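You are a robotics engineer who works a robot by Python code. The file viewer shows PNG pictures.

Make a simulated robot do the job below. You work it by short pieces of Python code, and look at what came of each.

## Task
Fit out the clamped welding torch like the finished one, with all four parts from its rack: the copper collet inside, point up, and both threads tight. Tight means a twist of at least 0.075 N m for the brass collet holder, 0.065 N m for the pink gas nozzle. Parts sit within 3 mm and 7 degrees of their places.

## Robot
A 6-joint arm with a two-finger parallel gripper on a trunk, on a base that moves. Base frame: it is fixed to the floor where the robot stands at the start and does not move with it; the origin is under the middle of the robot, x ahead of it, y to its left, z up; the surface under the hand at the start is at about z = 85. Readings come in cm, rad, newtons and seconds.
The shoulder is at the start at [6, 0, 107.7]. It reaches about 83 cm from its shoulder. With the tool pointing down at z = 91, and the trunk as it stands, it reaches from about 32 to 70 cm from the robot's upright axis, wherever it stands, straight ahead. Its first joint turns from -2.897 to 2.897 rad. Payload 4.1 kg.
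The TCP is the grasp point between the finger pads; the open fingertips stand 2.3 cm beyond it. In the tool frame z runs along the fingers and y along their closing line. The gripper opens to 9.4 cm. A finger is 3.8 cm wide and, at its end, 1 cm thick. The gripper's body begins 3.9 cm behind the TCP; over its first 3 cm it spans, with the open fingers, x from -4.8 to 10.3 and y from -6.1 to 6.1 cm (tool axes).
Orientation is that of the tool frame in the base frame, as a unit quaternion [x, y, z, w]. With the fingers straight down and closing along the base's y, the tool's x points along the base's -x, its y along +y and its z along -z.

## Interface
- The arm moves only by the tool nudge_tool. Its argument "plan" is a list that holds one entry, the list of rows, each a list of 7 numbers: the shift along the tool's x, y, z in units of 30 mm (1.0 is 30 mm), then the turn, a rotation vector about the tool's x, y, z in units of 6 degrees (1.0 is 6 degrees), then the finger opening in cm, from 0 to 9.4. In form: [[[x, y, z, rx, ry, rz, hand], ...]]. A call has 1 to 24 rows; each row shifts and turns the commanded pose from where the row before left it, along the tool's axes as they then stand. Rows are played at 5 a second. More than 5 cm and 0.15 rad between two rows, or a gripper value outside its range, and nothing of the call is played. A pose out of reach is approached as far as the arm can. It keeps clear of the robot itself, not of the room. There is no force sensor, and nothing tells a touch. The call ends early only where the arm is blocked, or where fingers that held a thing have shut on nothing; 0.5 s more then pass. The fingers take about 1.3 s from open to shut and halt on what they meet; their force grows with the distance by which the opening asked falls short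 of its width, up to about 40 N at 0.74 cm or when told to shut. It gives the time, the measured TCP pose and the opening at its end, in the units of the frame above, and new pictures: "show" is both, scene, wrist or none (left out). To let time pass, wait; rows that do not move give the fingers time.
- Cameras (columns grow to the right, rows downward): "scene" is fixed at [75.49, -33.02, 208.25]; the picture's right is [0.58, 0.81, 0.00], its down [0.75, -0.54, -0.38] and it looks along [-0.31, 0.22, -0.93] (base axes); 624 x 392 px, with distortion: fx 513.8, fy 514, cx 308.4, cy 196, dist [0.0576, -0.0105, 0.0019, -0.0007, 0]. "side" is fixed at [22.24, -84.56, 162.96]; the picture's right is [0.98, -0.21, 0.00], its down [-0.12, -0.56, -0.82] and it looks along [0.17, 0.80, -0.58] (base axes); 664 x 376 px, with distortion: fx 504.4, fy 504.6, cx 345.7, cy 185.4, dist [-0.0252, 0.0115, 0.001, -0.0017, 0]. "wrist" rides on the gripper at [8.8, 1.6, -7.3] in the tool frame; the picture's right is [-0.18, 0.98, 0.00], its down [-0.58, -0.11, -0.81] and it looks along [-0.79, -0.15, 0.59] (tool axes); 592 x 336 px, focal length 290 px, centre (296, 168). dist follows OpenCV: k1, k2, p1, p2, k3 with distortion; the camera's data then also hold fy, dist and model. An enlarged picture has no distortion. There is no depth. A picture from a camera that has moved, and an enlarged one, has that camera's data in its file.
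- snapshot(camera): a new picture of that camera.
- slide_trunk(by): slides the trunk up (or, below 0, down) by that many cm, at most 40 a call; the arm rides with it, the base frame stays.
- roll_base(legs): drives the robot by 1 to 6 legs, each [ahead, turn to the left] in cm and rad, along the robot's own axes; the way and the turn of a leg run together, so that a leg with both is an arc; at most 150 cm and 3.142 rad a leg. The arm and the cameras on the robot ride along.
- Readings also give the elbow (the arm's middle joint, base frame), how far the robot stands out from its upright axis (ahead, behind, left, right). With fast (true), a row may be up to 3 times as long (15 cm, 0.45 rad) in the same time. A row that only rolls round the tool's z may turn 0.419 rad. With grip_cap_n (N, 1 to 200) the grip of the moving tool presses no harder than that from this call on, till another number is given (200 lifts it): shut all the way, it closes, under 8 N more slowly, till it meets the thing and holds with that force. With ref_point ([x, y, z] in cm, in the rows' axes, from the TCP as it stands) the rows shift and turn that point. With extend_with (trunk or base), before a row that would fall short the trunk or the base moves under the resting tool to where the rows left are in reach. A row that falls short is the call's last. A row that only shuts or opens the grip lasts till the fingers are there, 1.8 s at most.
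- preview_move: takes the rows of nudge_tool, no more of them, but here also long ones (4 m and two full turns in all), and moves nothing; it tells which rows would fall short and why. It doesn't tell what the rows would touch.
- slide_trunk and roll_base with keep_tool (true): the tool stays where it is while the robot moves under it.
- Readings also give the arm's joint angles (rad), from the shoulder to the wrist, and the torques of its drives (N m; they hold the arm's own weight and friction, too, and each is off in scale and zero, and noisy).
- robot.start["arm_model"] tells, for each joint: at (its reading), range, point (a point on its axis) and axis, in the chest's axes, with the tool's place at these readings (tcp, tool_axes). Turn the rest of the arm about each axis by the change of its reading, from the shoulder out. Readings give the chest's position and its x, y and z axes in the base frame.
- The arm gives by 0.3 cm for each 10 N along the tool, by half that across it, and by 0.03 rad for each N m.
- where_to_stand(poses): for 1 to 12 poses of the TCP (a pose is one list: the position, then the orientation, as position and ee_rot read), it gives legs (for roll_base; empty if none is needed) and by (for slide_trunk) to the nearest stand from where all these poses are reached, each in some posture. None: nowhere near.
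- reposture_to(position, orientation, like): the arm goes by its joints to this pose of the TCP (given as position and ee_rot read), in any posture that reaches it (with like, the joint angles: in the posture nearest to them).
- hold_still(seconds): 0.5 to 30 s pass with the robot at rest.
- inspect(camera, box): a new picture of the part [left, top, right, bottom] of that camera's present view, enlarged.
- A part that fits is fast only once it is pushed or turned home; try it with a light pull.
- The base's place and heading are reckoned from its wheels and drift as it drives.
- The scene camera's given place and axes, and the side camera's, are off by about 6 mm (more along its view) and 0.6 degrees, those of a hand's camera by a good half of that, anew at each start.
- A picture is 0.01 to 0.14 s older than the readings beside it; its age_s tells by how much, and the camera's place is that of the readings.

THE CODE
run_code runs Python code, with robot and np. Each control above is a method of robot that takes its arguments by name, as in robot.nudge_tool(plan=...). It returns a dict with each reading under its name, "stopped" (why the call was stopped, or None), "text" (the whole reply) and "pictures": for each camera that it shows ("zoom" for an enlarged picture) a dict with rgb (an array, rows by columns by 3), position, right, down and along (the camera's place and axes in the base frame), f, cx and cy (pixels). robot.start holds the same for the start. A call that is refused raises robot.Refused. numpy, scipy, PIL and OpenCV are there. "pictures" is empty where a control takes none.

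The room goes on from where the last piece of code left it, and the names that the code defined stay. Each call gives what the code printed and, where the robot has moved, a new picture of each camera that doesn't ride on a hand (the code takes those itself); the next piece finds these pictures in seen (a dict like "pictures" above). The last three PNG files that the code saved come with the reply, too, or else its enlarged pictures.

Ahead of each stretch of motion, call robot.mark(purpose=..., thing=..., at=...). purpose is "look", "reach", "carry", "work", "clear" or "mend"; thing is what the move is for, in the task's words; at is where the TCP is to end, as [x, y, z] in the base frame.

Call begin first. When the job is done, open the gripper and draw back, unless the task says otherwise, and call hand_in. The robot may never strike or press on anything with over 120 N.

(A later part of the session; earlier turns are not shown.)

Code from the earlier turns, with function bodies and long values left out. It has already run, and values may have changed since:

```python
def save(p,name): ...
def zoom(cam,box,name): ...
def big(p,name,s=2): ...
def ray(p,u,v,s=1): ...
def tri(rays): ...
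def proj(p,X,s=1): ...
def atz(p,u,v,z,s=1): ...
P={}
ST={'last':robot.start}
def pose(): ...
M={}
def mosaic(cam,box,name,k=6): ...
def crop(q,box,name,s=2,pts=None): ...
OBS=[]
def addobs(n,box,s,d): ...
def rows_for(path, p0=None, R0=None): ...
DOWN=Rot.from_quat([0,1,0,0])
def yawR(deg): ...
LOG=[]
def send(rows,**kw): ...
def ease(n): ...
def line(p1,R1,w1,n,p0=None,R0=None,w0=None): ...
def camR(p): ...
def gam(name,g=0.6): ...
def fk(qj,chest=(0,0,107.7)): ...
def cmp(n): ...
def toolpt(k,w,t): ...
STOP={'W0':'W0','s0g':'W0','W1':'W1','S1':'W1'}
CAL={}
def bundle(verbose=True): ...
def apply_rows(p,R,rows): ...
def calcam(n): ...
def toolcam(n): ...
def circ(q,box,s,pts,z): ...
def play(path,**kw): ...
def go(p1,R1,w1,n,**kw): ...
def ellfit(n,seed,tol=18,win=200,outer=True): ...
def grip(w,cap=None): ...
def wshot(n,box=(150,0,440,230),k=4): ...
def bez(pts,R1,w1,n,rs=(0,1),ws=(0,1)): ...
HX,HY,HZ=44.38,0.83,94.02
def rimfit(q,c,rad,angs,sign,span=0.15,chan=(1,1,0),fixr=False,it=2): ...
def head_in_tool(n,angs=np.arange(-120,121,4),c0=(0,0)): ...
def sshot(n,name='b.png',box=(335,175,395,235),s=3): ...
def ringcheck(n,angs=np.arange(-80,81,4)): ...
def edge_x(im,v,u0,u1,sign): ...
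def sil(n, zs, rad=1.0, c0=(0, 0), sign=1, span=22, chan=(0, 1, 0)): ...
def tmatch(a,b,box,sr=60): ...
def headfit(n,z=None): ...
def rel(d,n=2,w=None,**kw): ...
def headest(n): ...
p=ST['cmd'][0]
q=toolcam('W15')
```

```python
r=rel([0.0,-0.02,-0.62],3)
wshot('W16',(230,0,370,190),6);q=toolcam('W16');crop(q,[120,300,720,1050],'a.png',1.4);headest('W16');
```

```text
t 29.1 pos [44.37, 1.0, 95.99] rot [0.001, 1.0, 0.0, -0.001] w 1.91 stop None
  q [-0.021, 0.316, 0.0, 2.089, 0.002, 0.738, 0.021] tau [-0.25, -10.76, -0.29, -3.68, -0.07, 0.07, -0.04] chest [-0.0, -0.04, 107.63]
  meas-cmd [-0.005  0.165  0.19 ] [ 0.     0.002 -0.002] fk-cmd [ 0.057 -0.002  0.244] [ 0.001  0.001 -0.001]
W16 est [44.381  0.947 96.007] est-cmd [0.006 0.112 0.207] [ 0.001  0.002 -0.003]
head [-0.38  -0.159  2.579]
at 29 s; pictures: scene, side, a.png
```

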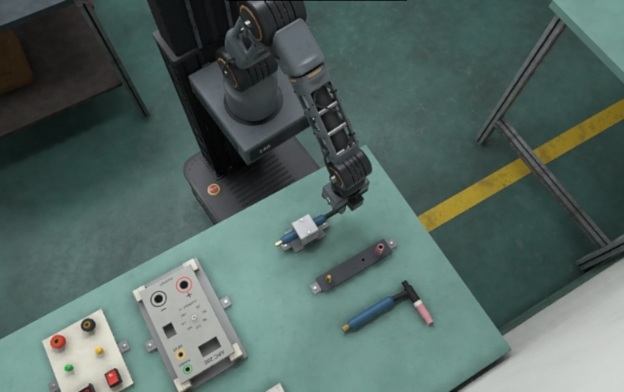

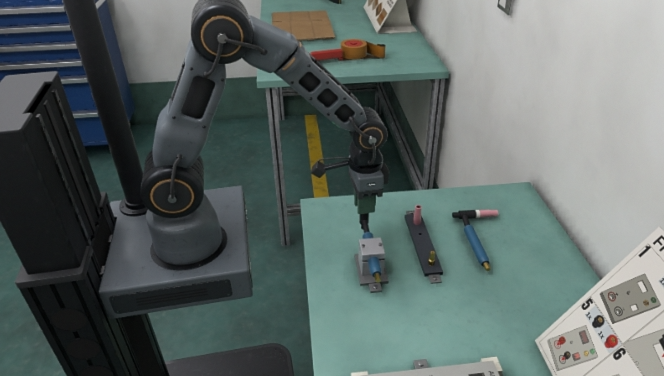

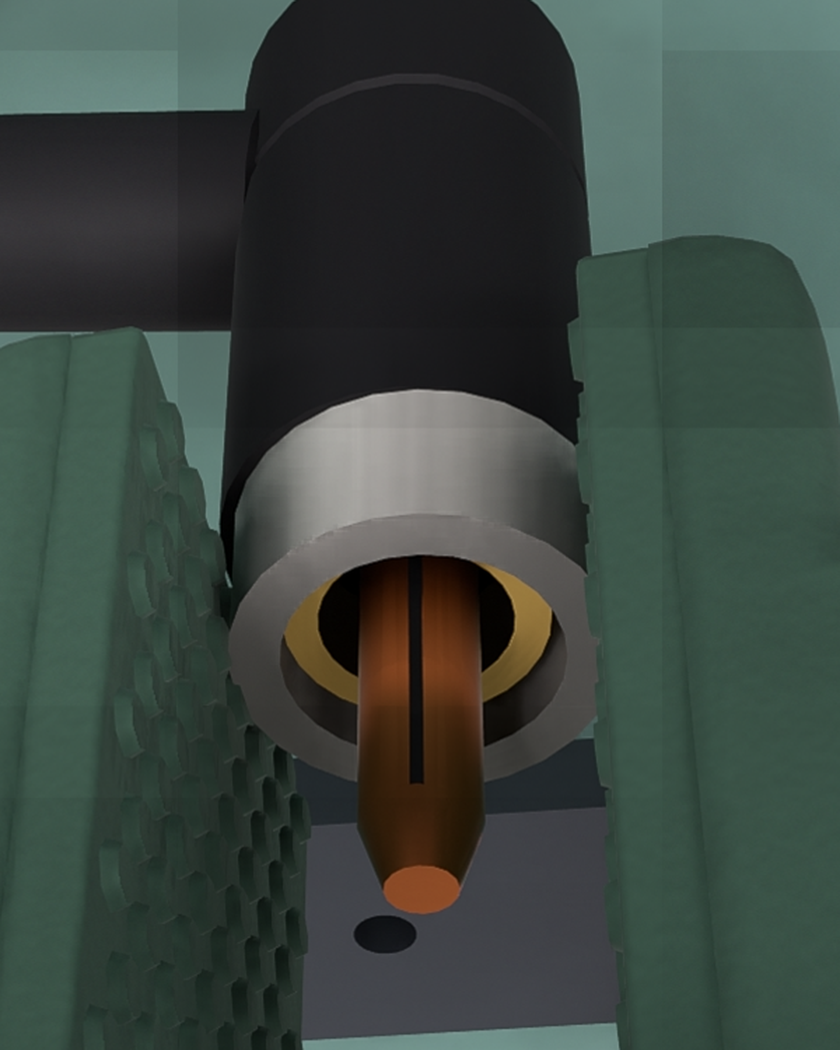

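```python
robot.mark(purpose='clear',thing='white insulator ring',at=[44.38,0.83,99.5])
r=grip(3.1)
BX,BY=56.32,-11.78
p=ST['cmd'][0]
path=bez([[p[0],p[1],103],[46.5,-0.8,102],[BX,BY,101],[BX,BY,97],[BX+0.02,BY,90.9]],DOWN,2.2,16,ws=(0.4,0.9))
print(np.array([p[0] for p in path]))
robot.mark(purpose='reach',thing='brass collet holder',at=[BX,BY,90.0])
r=play(path)
wshot('W17',(230,0,370,190),6);q=toolcam('W17');z=M['W17']['tcp'][2]-89.55;crop(q,[0,100,840,1140],'a.png',1,pts=proj(q,[[0,0,z]]))
sshot('S17');q=mosaic('side',[400,205,470,275],'S17b');crop(q,[0,0,420,420],'c.png',2.5)
```

```text
t 29.9 pos [44.39, 0.88, 95.92] rot [0.001, 1.0, 0.0, -0.001] w 3.12 stop None
  q [-0.021, 0.318, 0.0, 2.091, 0.002, 0.735, 0.021] tau [-0.77, -11.74, -0.34, -4.52, -0.02, 0.08, -0.09] chest [0.01, -0.04, 107.62]
  meas-cmd [0.015 0.045 0.12 ] [ 0.     0.002 -0.002] fk-cmd [ 0.007 -0.003  0.117] [ 0.001  0.002 -0.001]
[[ 44.383   0.829  96.448]
 [ 44.444   0.777  97.508]
 [ 44.694   0.55   98.882]
 [ 45.436  -0.165 100.225]
 [ 46.7    -1.44  100.95 ]
 [ 48.171  -2.966 101.107]
 [ 49.71   -4.591 100.907]
 [ 51.251  -6.24  100.43 ]
 [ 52.735  -7.843  99.691]
 [ 54.083  -9.312  98.659]
 [ 55.181 -10.514  97.295]
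 [ 55.892 -11.296  95.663]
 [ 56.216 -11.652  94.022]
 [ 56.317 -11.76   92.611]
 [ 56.337 -11.779  91.549]
 [ 56.34  -11.78   90.9  ]]
t 33.6 pos [56.34, -11.87, 91.11] rot [0.001, 1.0, 0.0, -0.001] w 2.24 stop None
  q [0.23, 0.749, 0.0, 1.534, 0.002, 0.86, -0.23] tau [-0.34, -17.91, -0.31, -5.13, -0.05, 0.2, -0.08] chest [-0.0, -0.04, 107.63]
  meas-cmd [ 0.   -0.09  0.21] [ 0.     0.002 -0.002] fk-cmd [0.057 0.009 0.239] [ 0.002  0.001 -0.001]
W17 est [ 56.381 -11.816  91.098] est-cmd [ 0.041 -0.036  0.198] [ 0.001  0.002 -0.002]
at 34 s; pictures: scene, side, a.png, b.png, c.png
```

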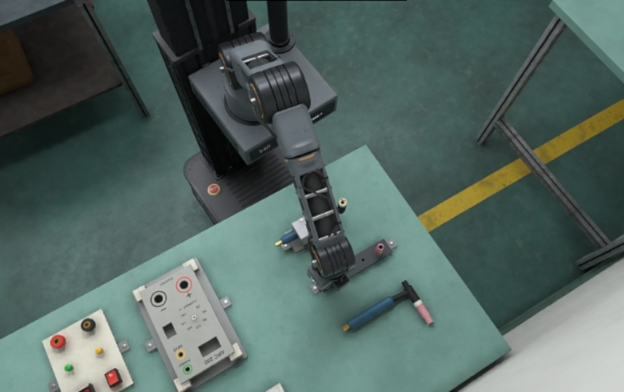

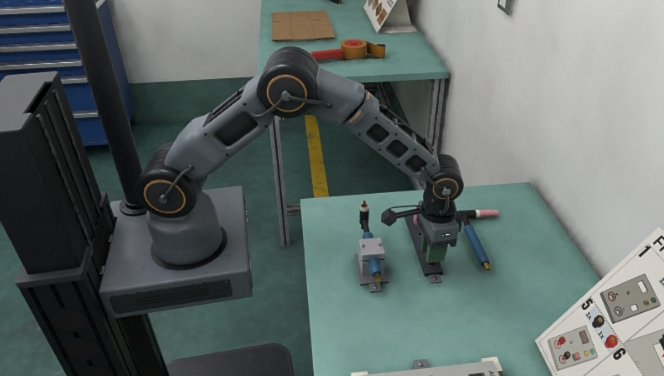

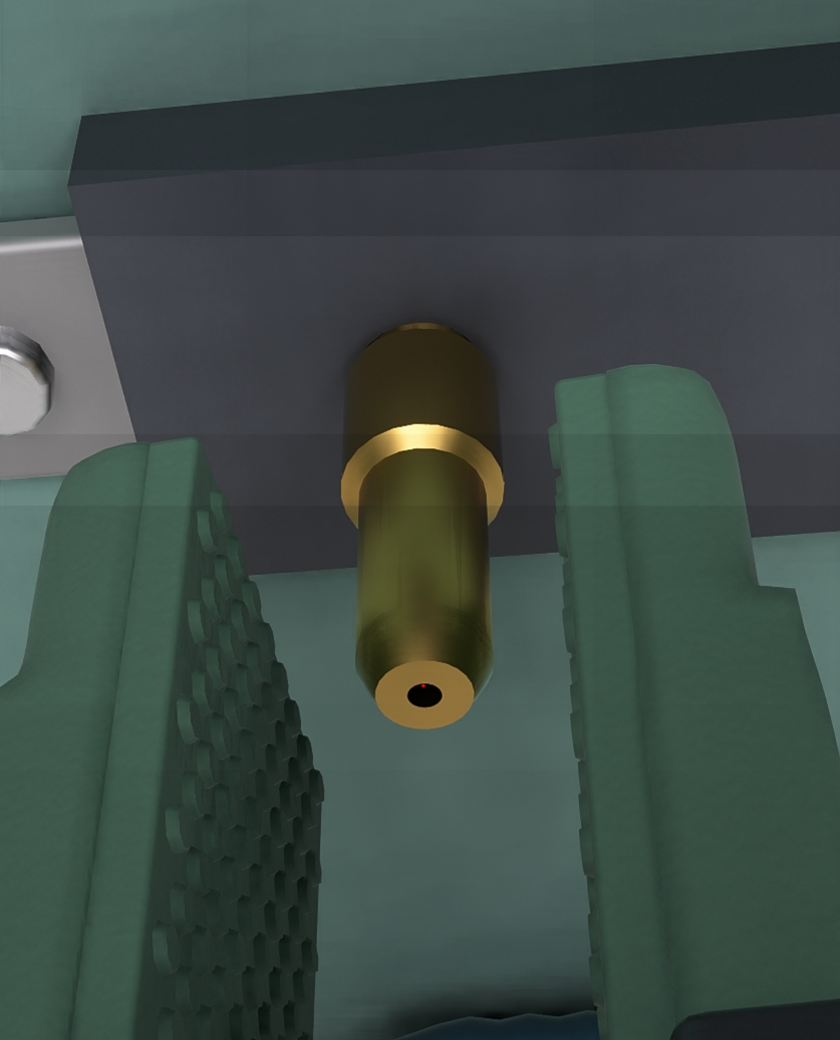

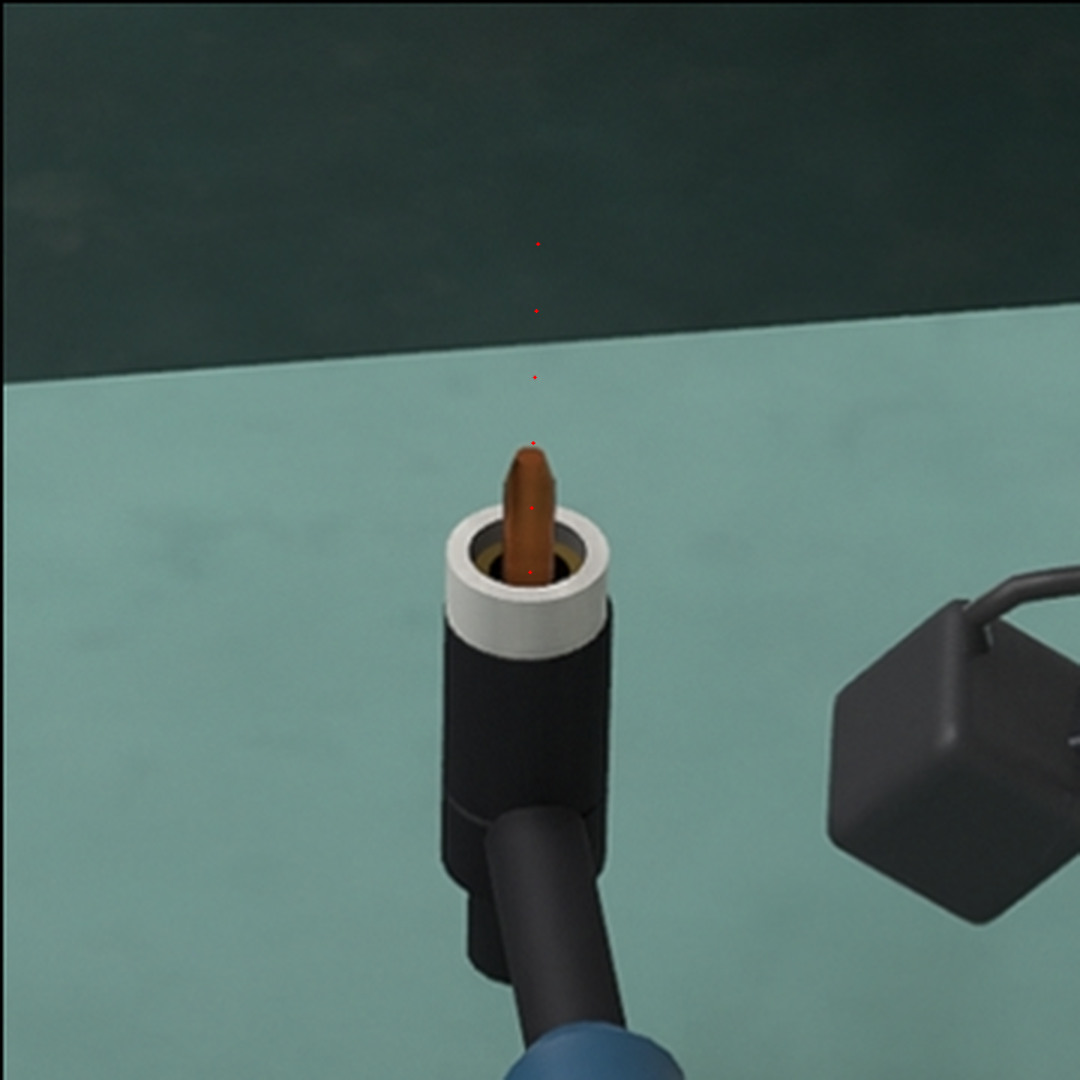

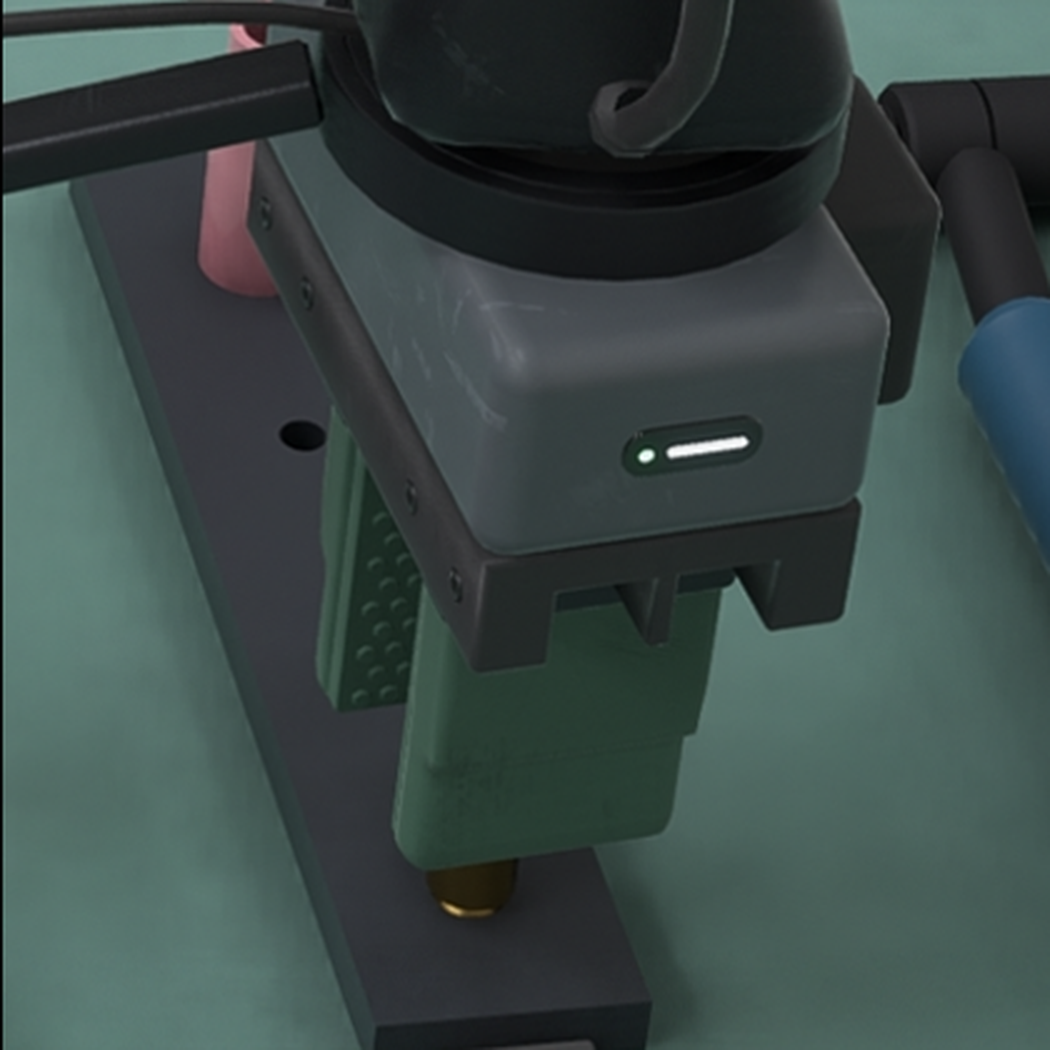

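```python
STOP['W17']='W17';STOP['S17b']='W17';STOP['W17b']='W17'
addobs('W17',[0,100],1,{'hold_top':(424.5,695),'rackA':(67.5,186)})
addobs('S17b',[0,0],2.5,{'T_led':(646,456),'T_b1L':(455,584),'T_b2L':(411,496),'T_b2R':(306,294),'T_b1R':(265,213),'col_base':(303,436)})
q=mosaic('wrist',[200,0,592,150],'W17b',k=4);crop(q,[0,0,1568,600],'a.png',1)
bundle();p,R,w=CAL['S']['W17'];print(p,'holder in tool',R.inv().apply(P['hold_top']-p))
print(robot.preview_move(plan=[[[0,0,0,0,0,0,2.2]]]).keys())
print('tau7',np.mean([l['joint torques'][6] for l in LOG]),np.std([l['joint torques'][6] for l in LOG]))
```

```text
cost 45.835553923673025 wrist [ 0.159 -0.09   0.233 -0.    -0.003 -0.001] [0.041 0.013 0.054 0.002 0.001 0.001] 
side [ 0.004 -0.546 -0.061 -0.003 -0.002  0.001] scene [ 0.225 -0.18   1.013  0.     0.01  -0.005]
{'a': np.float64(1.852), 'b': np.float64(0.074), 'c': np.float64(2.303), 'd': np.float64(-2.82), 'e': np.float64(2.618), 'g1': np.float64(3.933), 'g2': np.float64(2.156), 'h': np.float64(-4.788), 'sa': np.float64(0.998), 'sb': np.float64(1.636), 'sc': np.float64(-3.33), 'lx': np.float64(0.65), 'ly': np.float64(-4.875), 'lz': np.float64(-7.482)}
W0 [-0.008  0.027 -0.024 -0.     0.001 -0.     0.003]
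W1 [ 0.043 -0.033  0.028 -0.    -0.    -0.    -0.017]
W17 [-0.018  0.023 -0.09  -0.     0.001 -0.     0.   ]
W2 [ 0.026 -0.034  0.067  0.001 -0.     0.     0.01 ]
W3 [-0.028 -0.014  0.001  0.     0.    -0.001  0.005]
W5 [-0.013  0.035  0.002  0.001 -0.002  0.     0.   ]
bolt1 [ 56.031 -15.466  85.609] [0.052 0.033 0.063]
bolt2 [57.982  6.813 85.638] [0.06  0.04  0.074]
clampb1 [41.7   -9.525 92.184] [0.046 0.033 0.063]
clampb2 [45.293 -9.823 92.202] [0.045 0.028 0.06 ]
col_base [57.224 -1.836 85.964] [0.054 0.031 0.065]
col_top [57.225 -1.836 89.949] [0.051 0.029 0.061]
head_top [44.404  0.79  94.026] [0.047 0.03  0.062]
hold_top [ 56.337 -11.781  89.57 ] [0.049 0.029 0.059]
noz_top [57.841  2.379 90.661] [0.054 0.032 0.063]
rackA [ 54.148 -14.093  85.954] [0.051 0.032 0.062]
rackB [ 58.115 -14.428  85.984] [0.054 0.034 0.065]
rackC [55.9    5.791 85.949] [0.058 0.038 0.072]
rackD [59.842  5.451 86.001] [0.077 0.044 0.092]
ring_top [57.013 -7.219 86.852] [0.052 0.03  0.062]
  res ('W0', 'T_nrL') [ 1.419 -4.183]
  res ('W0', 'T_nrR') [1.271 1.989]
  res ('W1', 'T_nrL') [-0.515 -2.157]
  res ('W1', 'T_nrR') [0.534 2.796]
  res ('W5', 'rackA') [-0.604  1.709]
[ 56.362 -11.793  91.008] holder in tool [0.021 0.01  1.437]
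dict_keys(['stopped', 'text', 'every row is in reach', 'pictures'])
tau7 -0.07473684210526317 0.03991681100180745
at 34 s; pictures: scene, side, a.png
```

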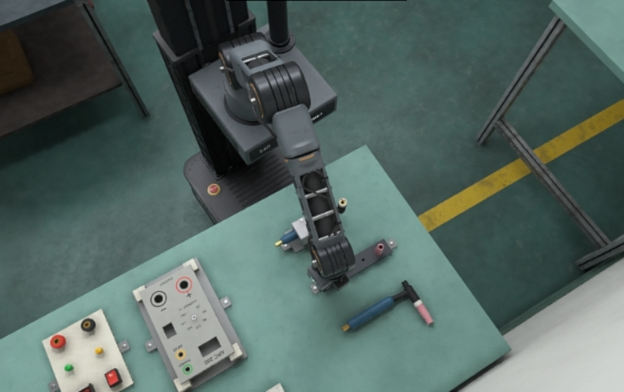

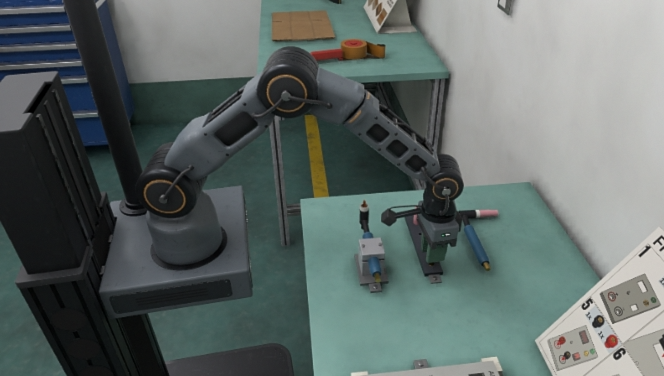

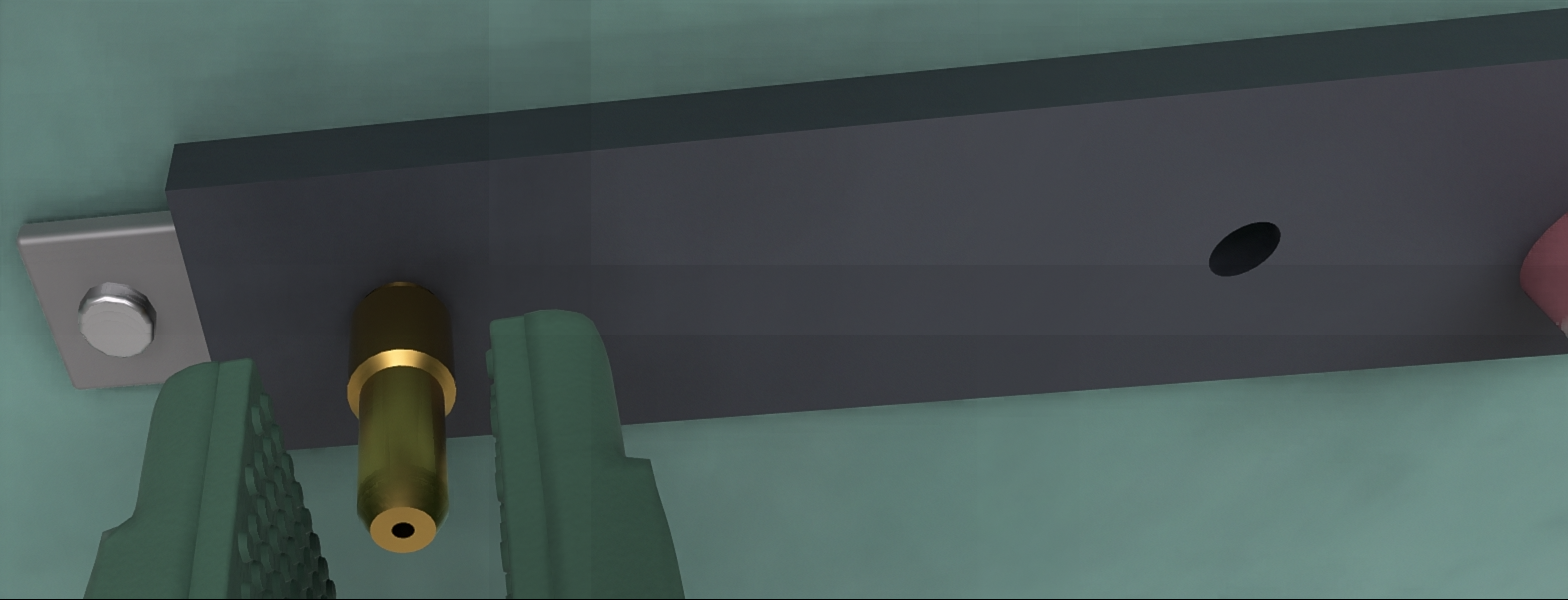

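```python
addobs('W17b',[0,0],1,{'col_base':(1244.5,249.5),'bolt1':(116.5,327)})
r=rel([-0.04,0.0,-0.95],3,1.9)
wshot('W18',(190,10,560,190),4);STOP['W18']='W18';STOP['S18']='W18';crop('W18',[0,0,1480,720],'a.png',1)
q=mosaic('side',[400,205,470,275],'S18');print(tmatch('S17b','S18',[245,160,310,196]))
```

```text
t 34.5 pos [56.4, -11.86, 90.01] rot [0.001, 1.0, 0.0, -0.001] w 1.92 stop None
  q [0.23, 0.768, 0.0, 1.534, 0.002, 0.841, -0.23] tau [-0.16, -16.92, -0.47, -4.86, -0.04, 0.12, -0.02] chest [0.01, -0.05, 107.63]
  meas-cmd [ 0.1  -0.08  0.06] [ 0.     0.002 -0.002] fk-cmd [0.109 0.006 0.205] [ 0.002  0.001 -0.001]
W18 est [ 56.408 -11.789  90.03 ] est-cmd [ 0.108 -0.009  0.08 ] [ 0.001  0.002 -0.001]
(array([-2.742, 21.03 ]), np.float32(0.9938664))
at 35 s; pictures: scene, side, a.png
```

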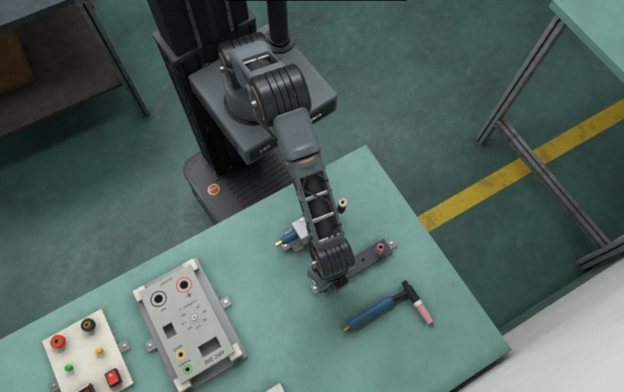

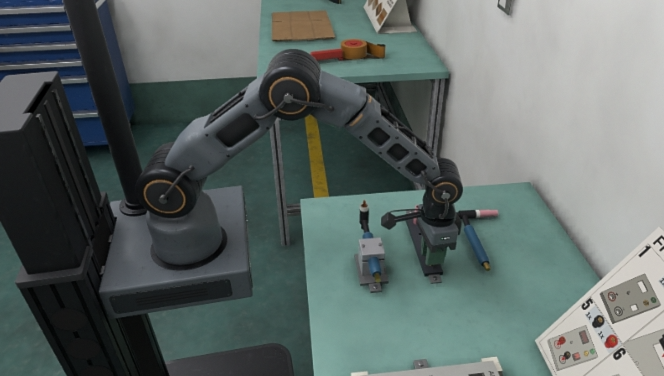

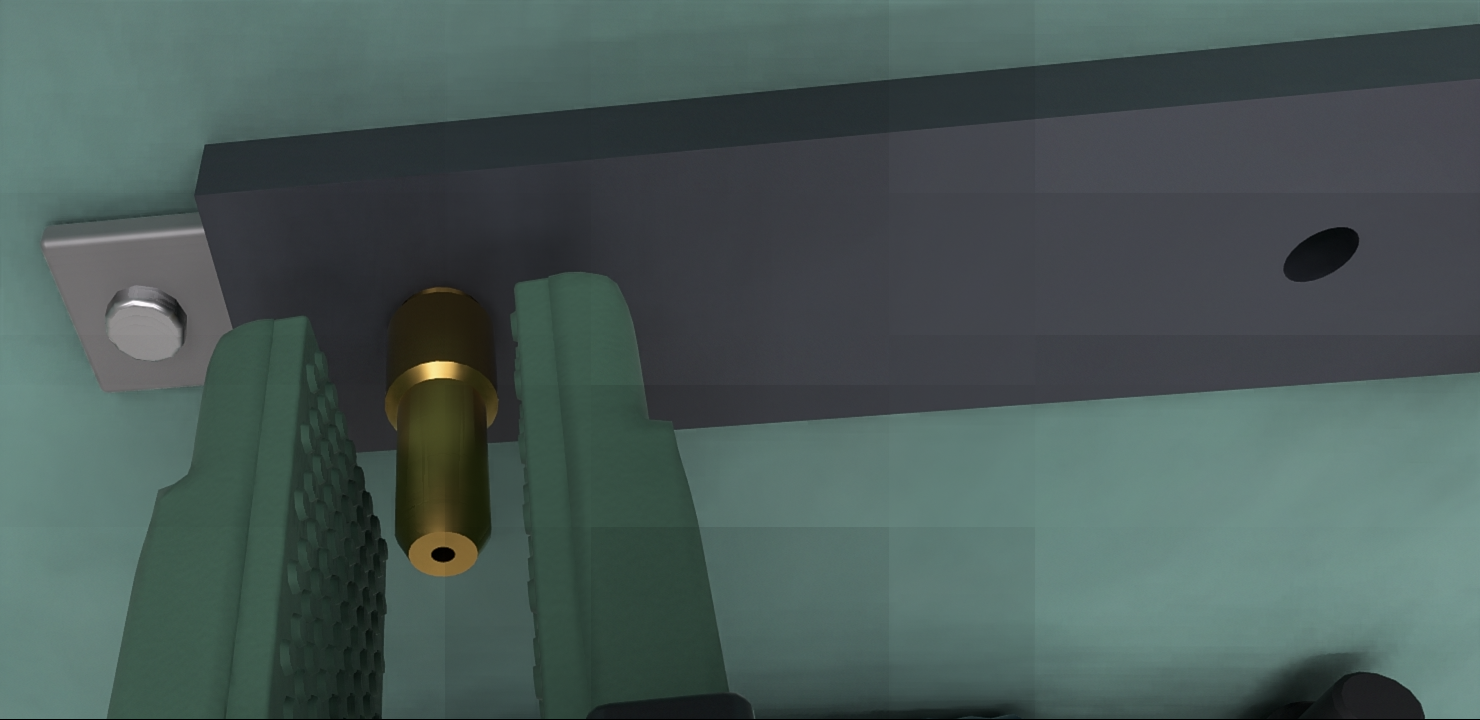

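```python
addobs('W18',[0,0],1,{'col_base':(1321.5,254.5),'bolt1':(146,329),'hold_top':(443,554.5),'rackA':(195,194.5)})
OBS.append(('S18','T_led',646/2.5-2.742,456/2.5+21.03))
bundle(False);p,R,w=CAL['S']['W18'];h=R.inv().apply(P['hold_top']-p);print(p,'holder in tool',h,CAL['C']['wrist'][0],P['head_top'])
if abs(h[0])<0.05:
    r=grip(0,15)
    wshot('W19',(230,0,370,190),6);q=toolcam('W19');crop(q,[120,300,720,1050],'a.png',1.4,pts=proj(q,[h]))
```

```text
[ 56.396 -11.794  90.071] holder in tool [0.055 0.012 0.521] [ 8.957  1.511 -7.07 ] [44.406  0.796 94.015]
at 35 s; pictures: none, as the robot has not moved
```

```python
p=ST['cmd'][0]+[-0.04,0.012,0]
r=play([(p,DOWN,1.6),(p,DOWN,0)],grip_cap_n=15)
wshot('W19',(190,10,560,190),4);STOP['W19']='W19';crop('W19',[0,0,1480,720],'a.png',1)
q=mosaic('side',[400,205,470,275],'S19');print(tmatch('S17b','S19',[245,160,310,196]))
```

```text
t 35.9 pos [56.28, -11.8, 89.94] rot [0.001, 1.0, 0.0, -0.001] w 0.91 stop None
  q [0.23, 0.766, 0.0, 1.541, 0.002, 0.838, -0.23] tau [-0.55, -17.19, -0.21, -5.35, -0.05, 0.17, -0.08] chest [0.01, -0.05, 107.63]
  meas-cmd [ 0.02  -0.032 -0.01 ] [ 0.     0.002 -0.002] fk-cmd [-0.021  0.033  0.117] [ 0.002  0.003 -0.001]
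W19 est [ 56.283 -11.736  89.979] est-cmd [0.023 0.032 0.029] [ 0.001  0.002 -0.002]
(array([-6.362, 22.035]), np.float32(0.98860365))
at 36 s; pictures: scene, side, a.png
```

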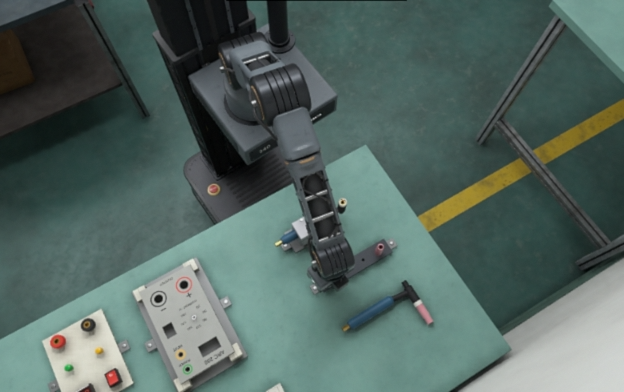

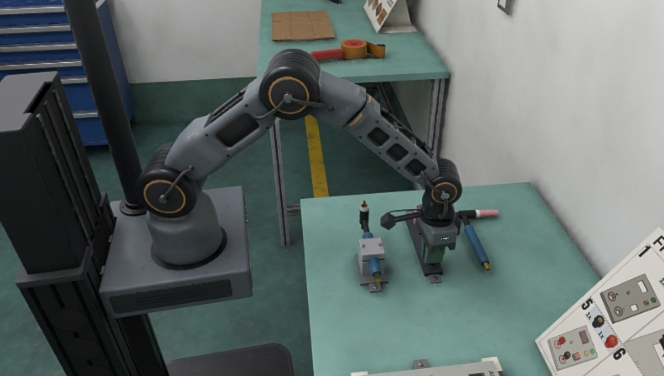

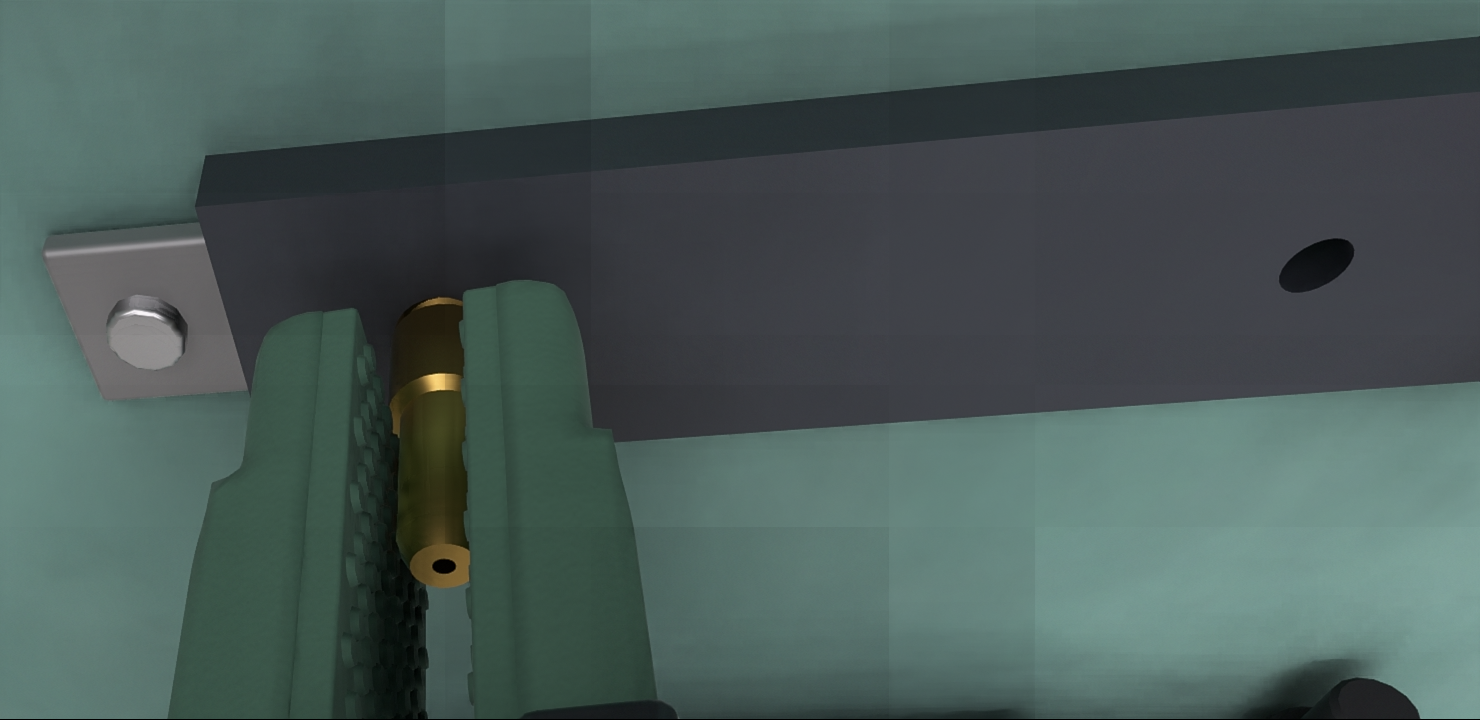

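```python
addobs('W19',[0,0],1,{'col_base':(1316.5,265.5),'bolt1':(147,338.5),'rackA':(195.5,206)});STOP['S19']='W19'
OBS.append(('S19','T_led',646/2.5-6.362,456/2.5+22.035))
bundle(False);p,R,w=CAL['S']['W19'];h=R.inv().apply(P['hold_top']-p);print(h,atz(toolcam('W19'),444,566.5,h[2]))
OFF=np.array([-0.055,0,0]);AX=np.array([44.34,0.81])
def onaxis(yaw,z): return np.array([AX[0],AX[1],z])-yawR(yaw).apply(OFF)
p=ST['cmd'][0];e=onaxis(-165,101.45)
path=bez([[p[0],p[1],98],[p[0]-0.5,p[1]+0.5,102],[47.5,-2.5,104],[e[0],e[1],103.5],e],-165,0,22,rs=(2/22,1))
print(np.array([p[0] for p in path]))
print(robot.preview_move(plan=[rows_for(path,*ST['cmd'])])['text'])
robot.mark(purpose='carry',thing='brass collet holder',at=[44.39,0.8,98.3])
r=play(path);ST['yaw']=-165
wshot('W20',(230,0,370,170),6);q=toolcam('W20');z=M['W20']['tcp'][2]-HZ;crop(q,[0,0,840,1020],'a.png',1,pts=proj(q,[[-0.055,0,zz] for zz in(0.48,5.08,z-1.82,z-0.32)]))
sshot('S20',box=(335,160,395,225));
```

```text
[-0.055 -0.013  0.479] [-0.095 -0.007  0.479]
[[ 56.259 -11.767  90.362]
 [ 56.255 -11.763  90.994]
 [ 56.24  -11.748  91.824]
 [ 56.2   -11.706  92.827]
 [ 56.11  -11.612  93.978]
 [ 55.932 -11.426  95.243]
 [ 55.617 -11.094  96.565]
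 [ 55.122 -10.572  97.865]
 [ 54.437  -9.848  99.055]
 [ 53.594  -8.957 100.075]
 [ 52.642  -7.949 100.913]
 [ 51.629  -6.877 101.58 ]
 [ 50.591  -5.777 102.096]
 [ 49.558  -4.682 102.479]
 [ 48.553  -3.616 102.742]
 [ 47.598  -2.604 102.892]
 [ 46.713  -1.665 102.933]
 [ 45.92   -0.824 102.862]
 [ 45.244  -0.107 102.666]
 [ 44.729   0.44  102.323]
 [ 44.449   0.737 101.851]
 [ 44.393   0.796 101.45 ]]
every row is in reach
t 40.8 pos [44.49, 0.81, 101.54] rot [0.991, -0.132, -0.001, 0.0] w 0.9 stop None
  q [-0.021, 0.206, 0.0, 2.04, -0.002, 0.895, -2.857] tau [-0.24, -11.35, -0.02, -4.95, -0.07, 0.0, -0.01] chest [-0.0, -0.04, 107.63]
  meas-cmd [0.097 0.014 0.09 ] [ 0.     0.002 -0.003] fk-cmd [ 0.104 -0.026  0.157] [-0.002 -0.001 -0.   ]
W20 est [ 44.455   0.761 101.557] est-cmd [ 0.062 -0.035  0.107] [-0.     0.001 -0.002]
at 41 s; pictures: scene, side, a.png, b.png
```

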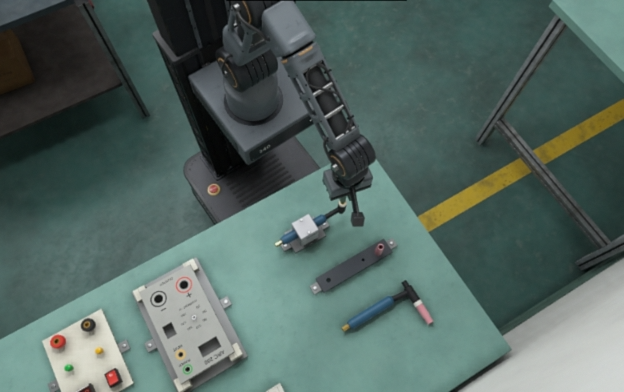

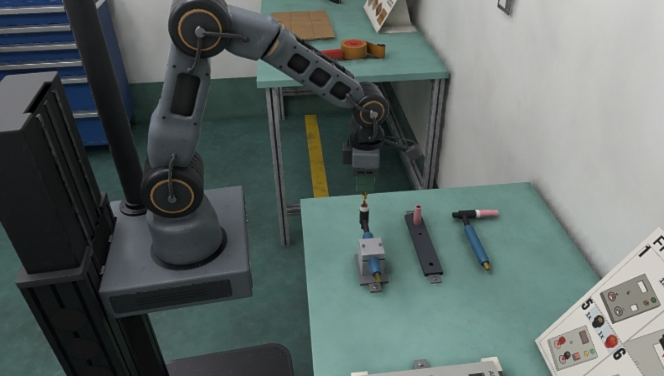

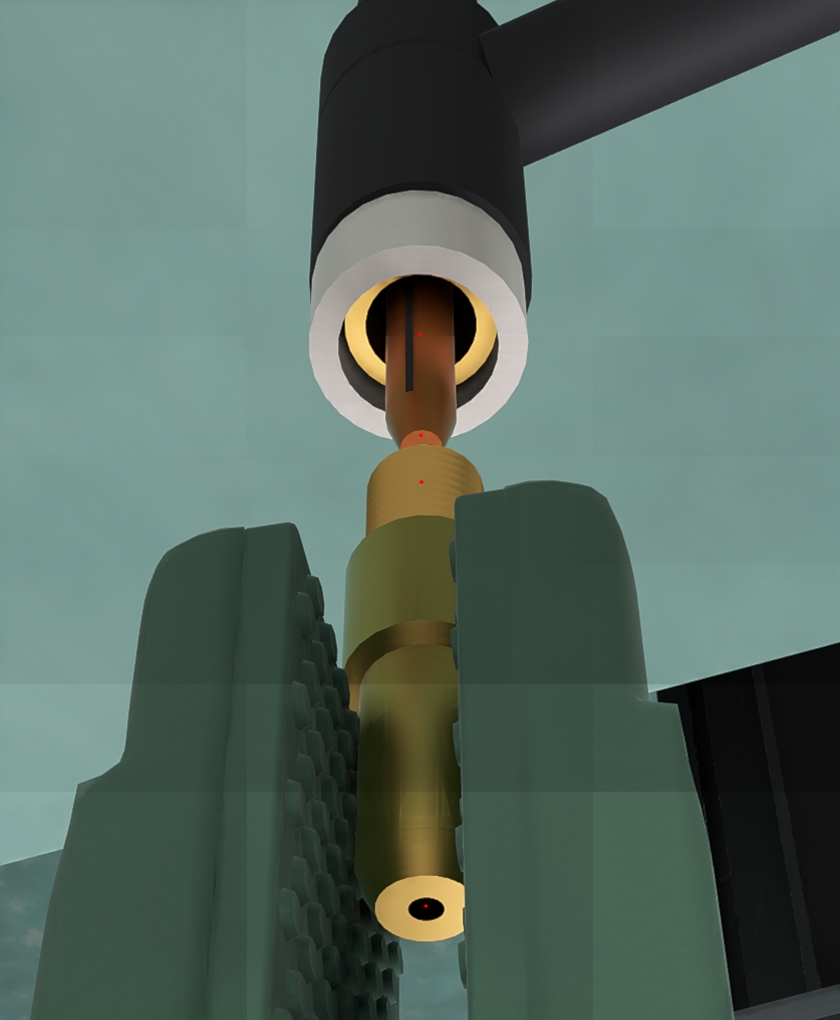

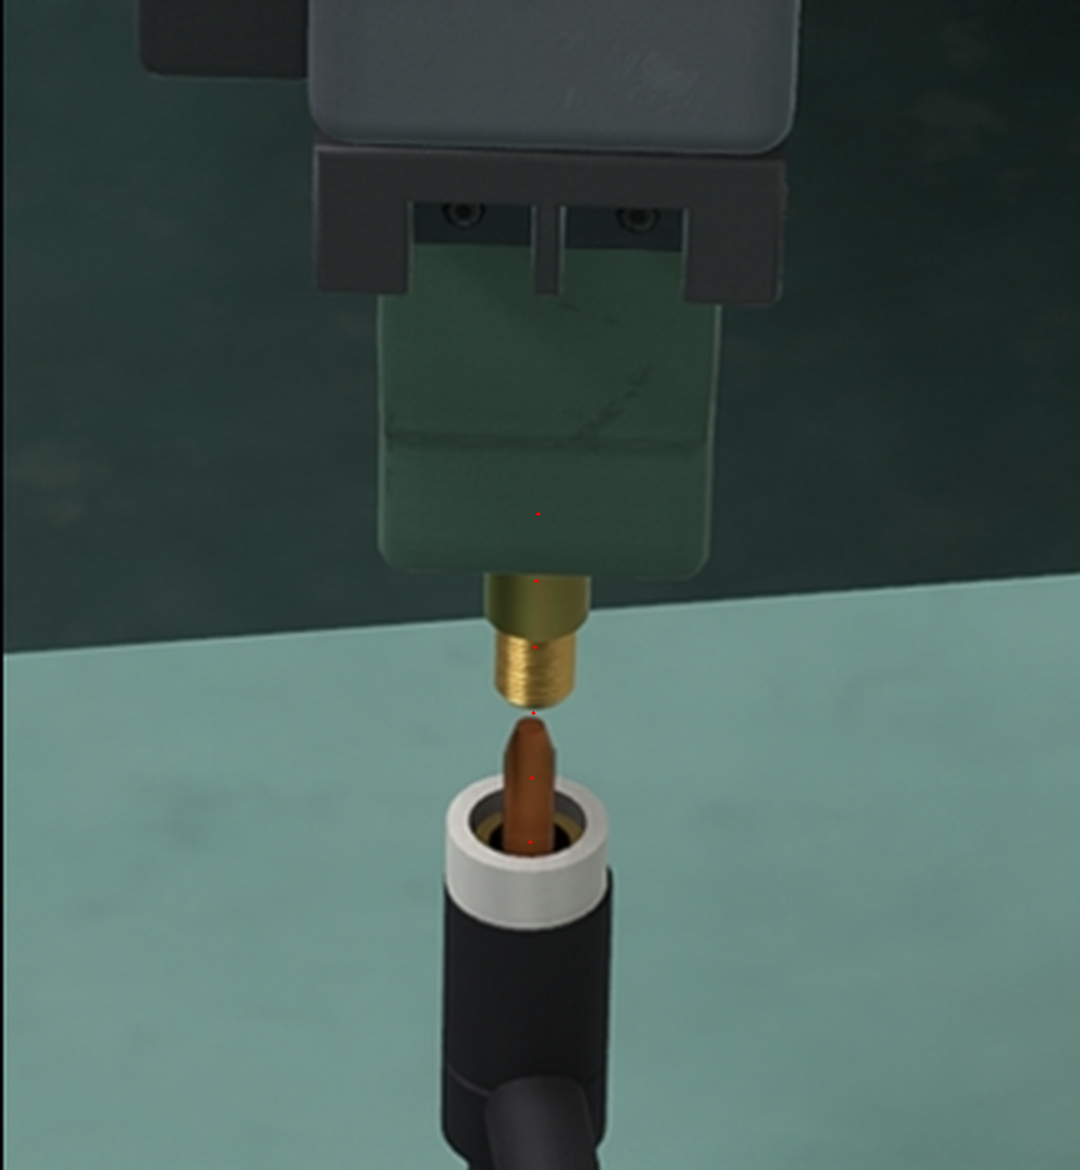

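```python
r=rel([-0.02,0.025,-2.05],6)
def look(n,off=(-0.055,0),zs=(0.48,)):
    wshot('W'+n,(230,0,370,190),6);q=toolcam('W'+n);z=M['W'+n]['tcp'][2]-HZ;crop(q,[170,250,670,1050],'a.png',1.3,pts=proj(q,[[*off,zz] for zz in(*zs,z)]))
    sshot('S'+n,box=(340,175,390,225),s=3.4)
look('21')
```

```text
t 42.4 pos [44.41, 0.92, 99.56] rot [0.991, -0.133, 0.0, 0.001] w 0.9 stop None
  q [-0.021, 0.243, 0.0, 2.061, -0.002, 0.84, -2.852] tau [0.3, -11.55, -0.31, -5.05, -0.04, 0.03, -0.1] chest [0.01, -0.04, 107.63]
  meas-cmd [0.037 0.099 0.16 ] [-0.002  0.    -0.005] fk-cmd [ 0.063 -0.051  0.194] [-0.002  0.002 -0.005]
W21 est [44.353  0.88  99.517] est-cmd [-0.02   0.059  0.117] [-0.001  0.001 -0.005]
at 42 s; pictures: scene, side, a.png, b.png
```

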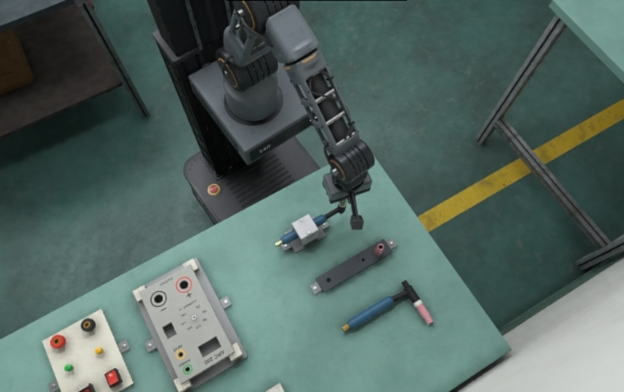

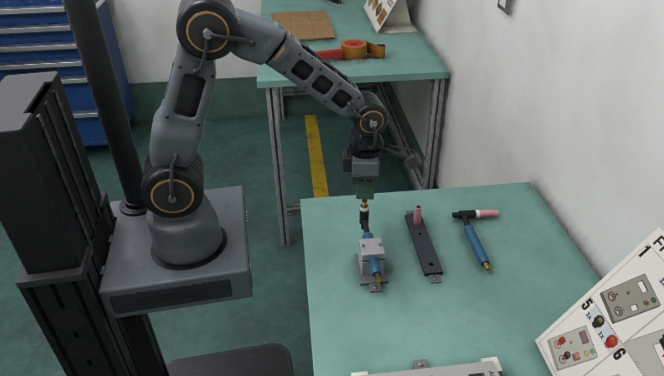

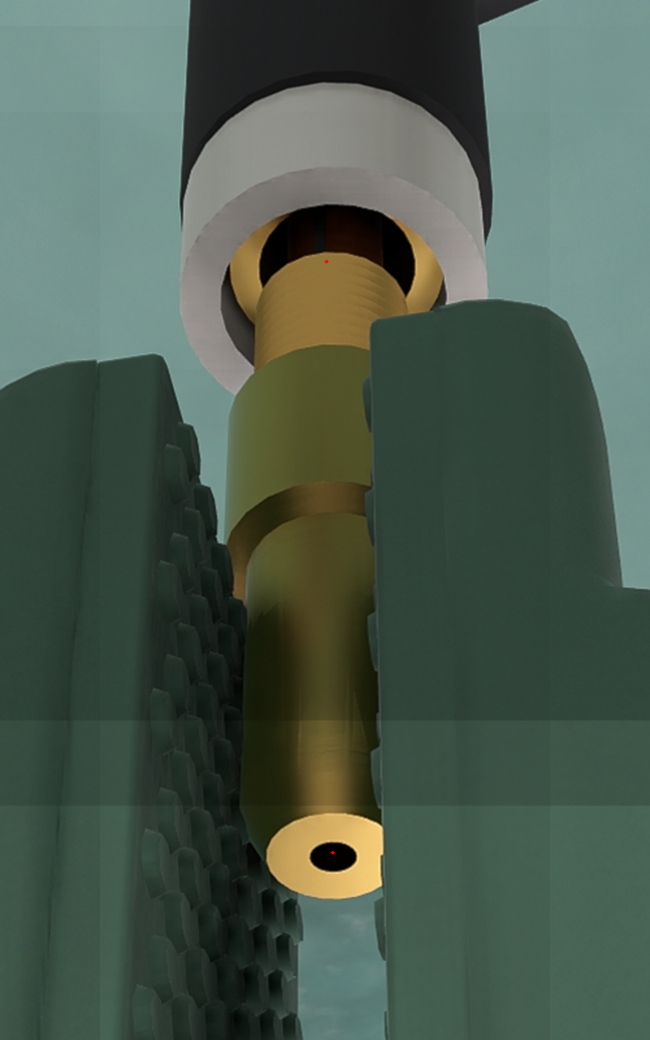

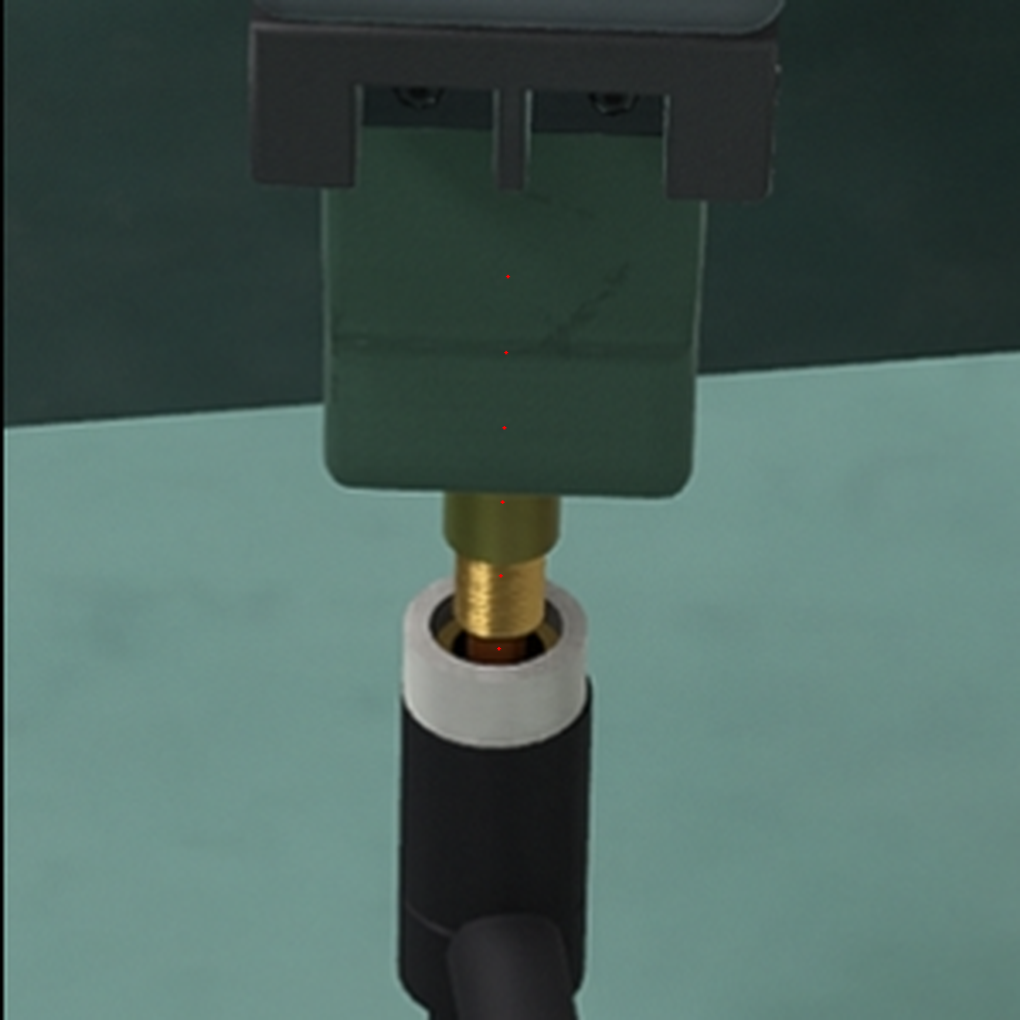

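```python
r=rel([-0.005,-0.02,-0.7],4);look('22')
```

```text
t 43.6 pos [44.47, 0.75, 98.75] rot [0.991, -0.133, 0.001, 0.0] w 0.9 stop None
  q [-0.021, 0.257, 0.0, 2.07, 0.0, 0.815, -2.854] tau [-0.59, -11.04, -0.17, -5.39, -0.14, 0.17, 0.0] chest [0.01, -0.04, 107.63]
  meas-cmd [ 0.102 -0.051  0.05 ] [-0.    -0.002 -0.005] fk-cmd [ 0.05  -0.005  0.11 ] [-0.     0.    -0.005]
W22 est [44.434  0.713 98.745] est-cmd [ 0.066 -0.087  0.045] [-0.    -0.001 -0.005]
at 44 s; pictures: scene, side, a.png, b.png
```

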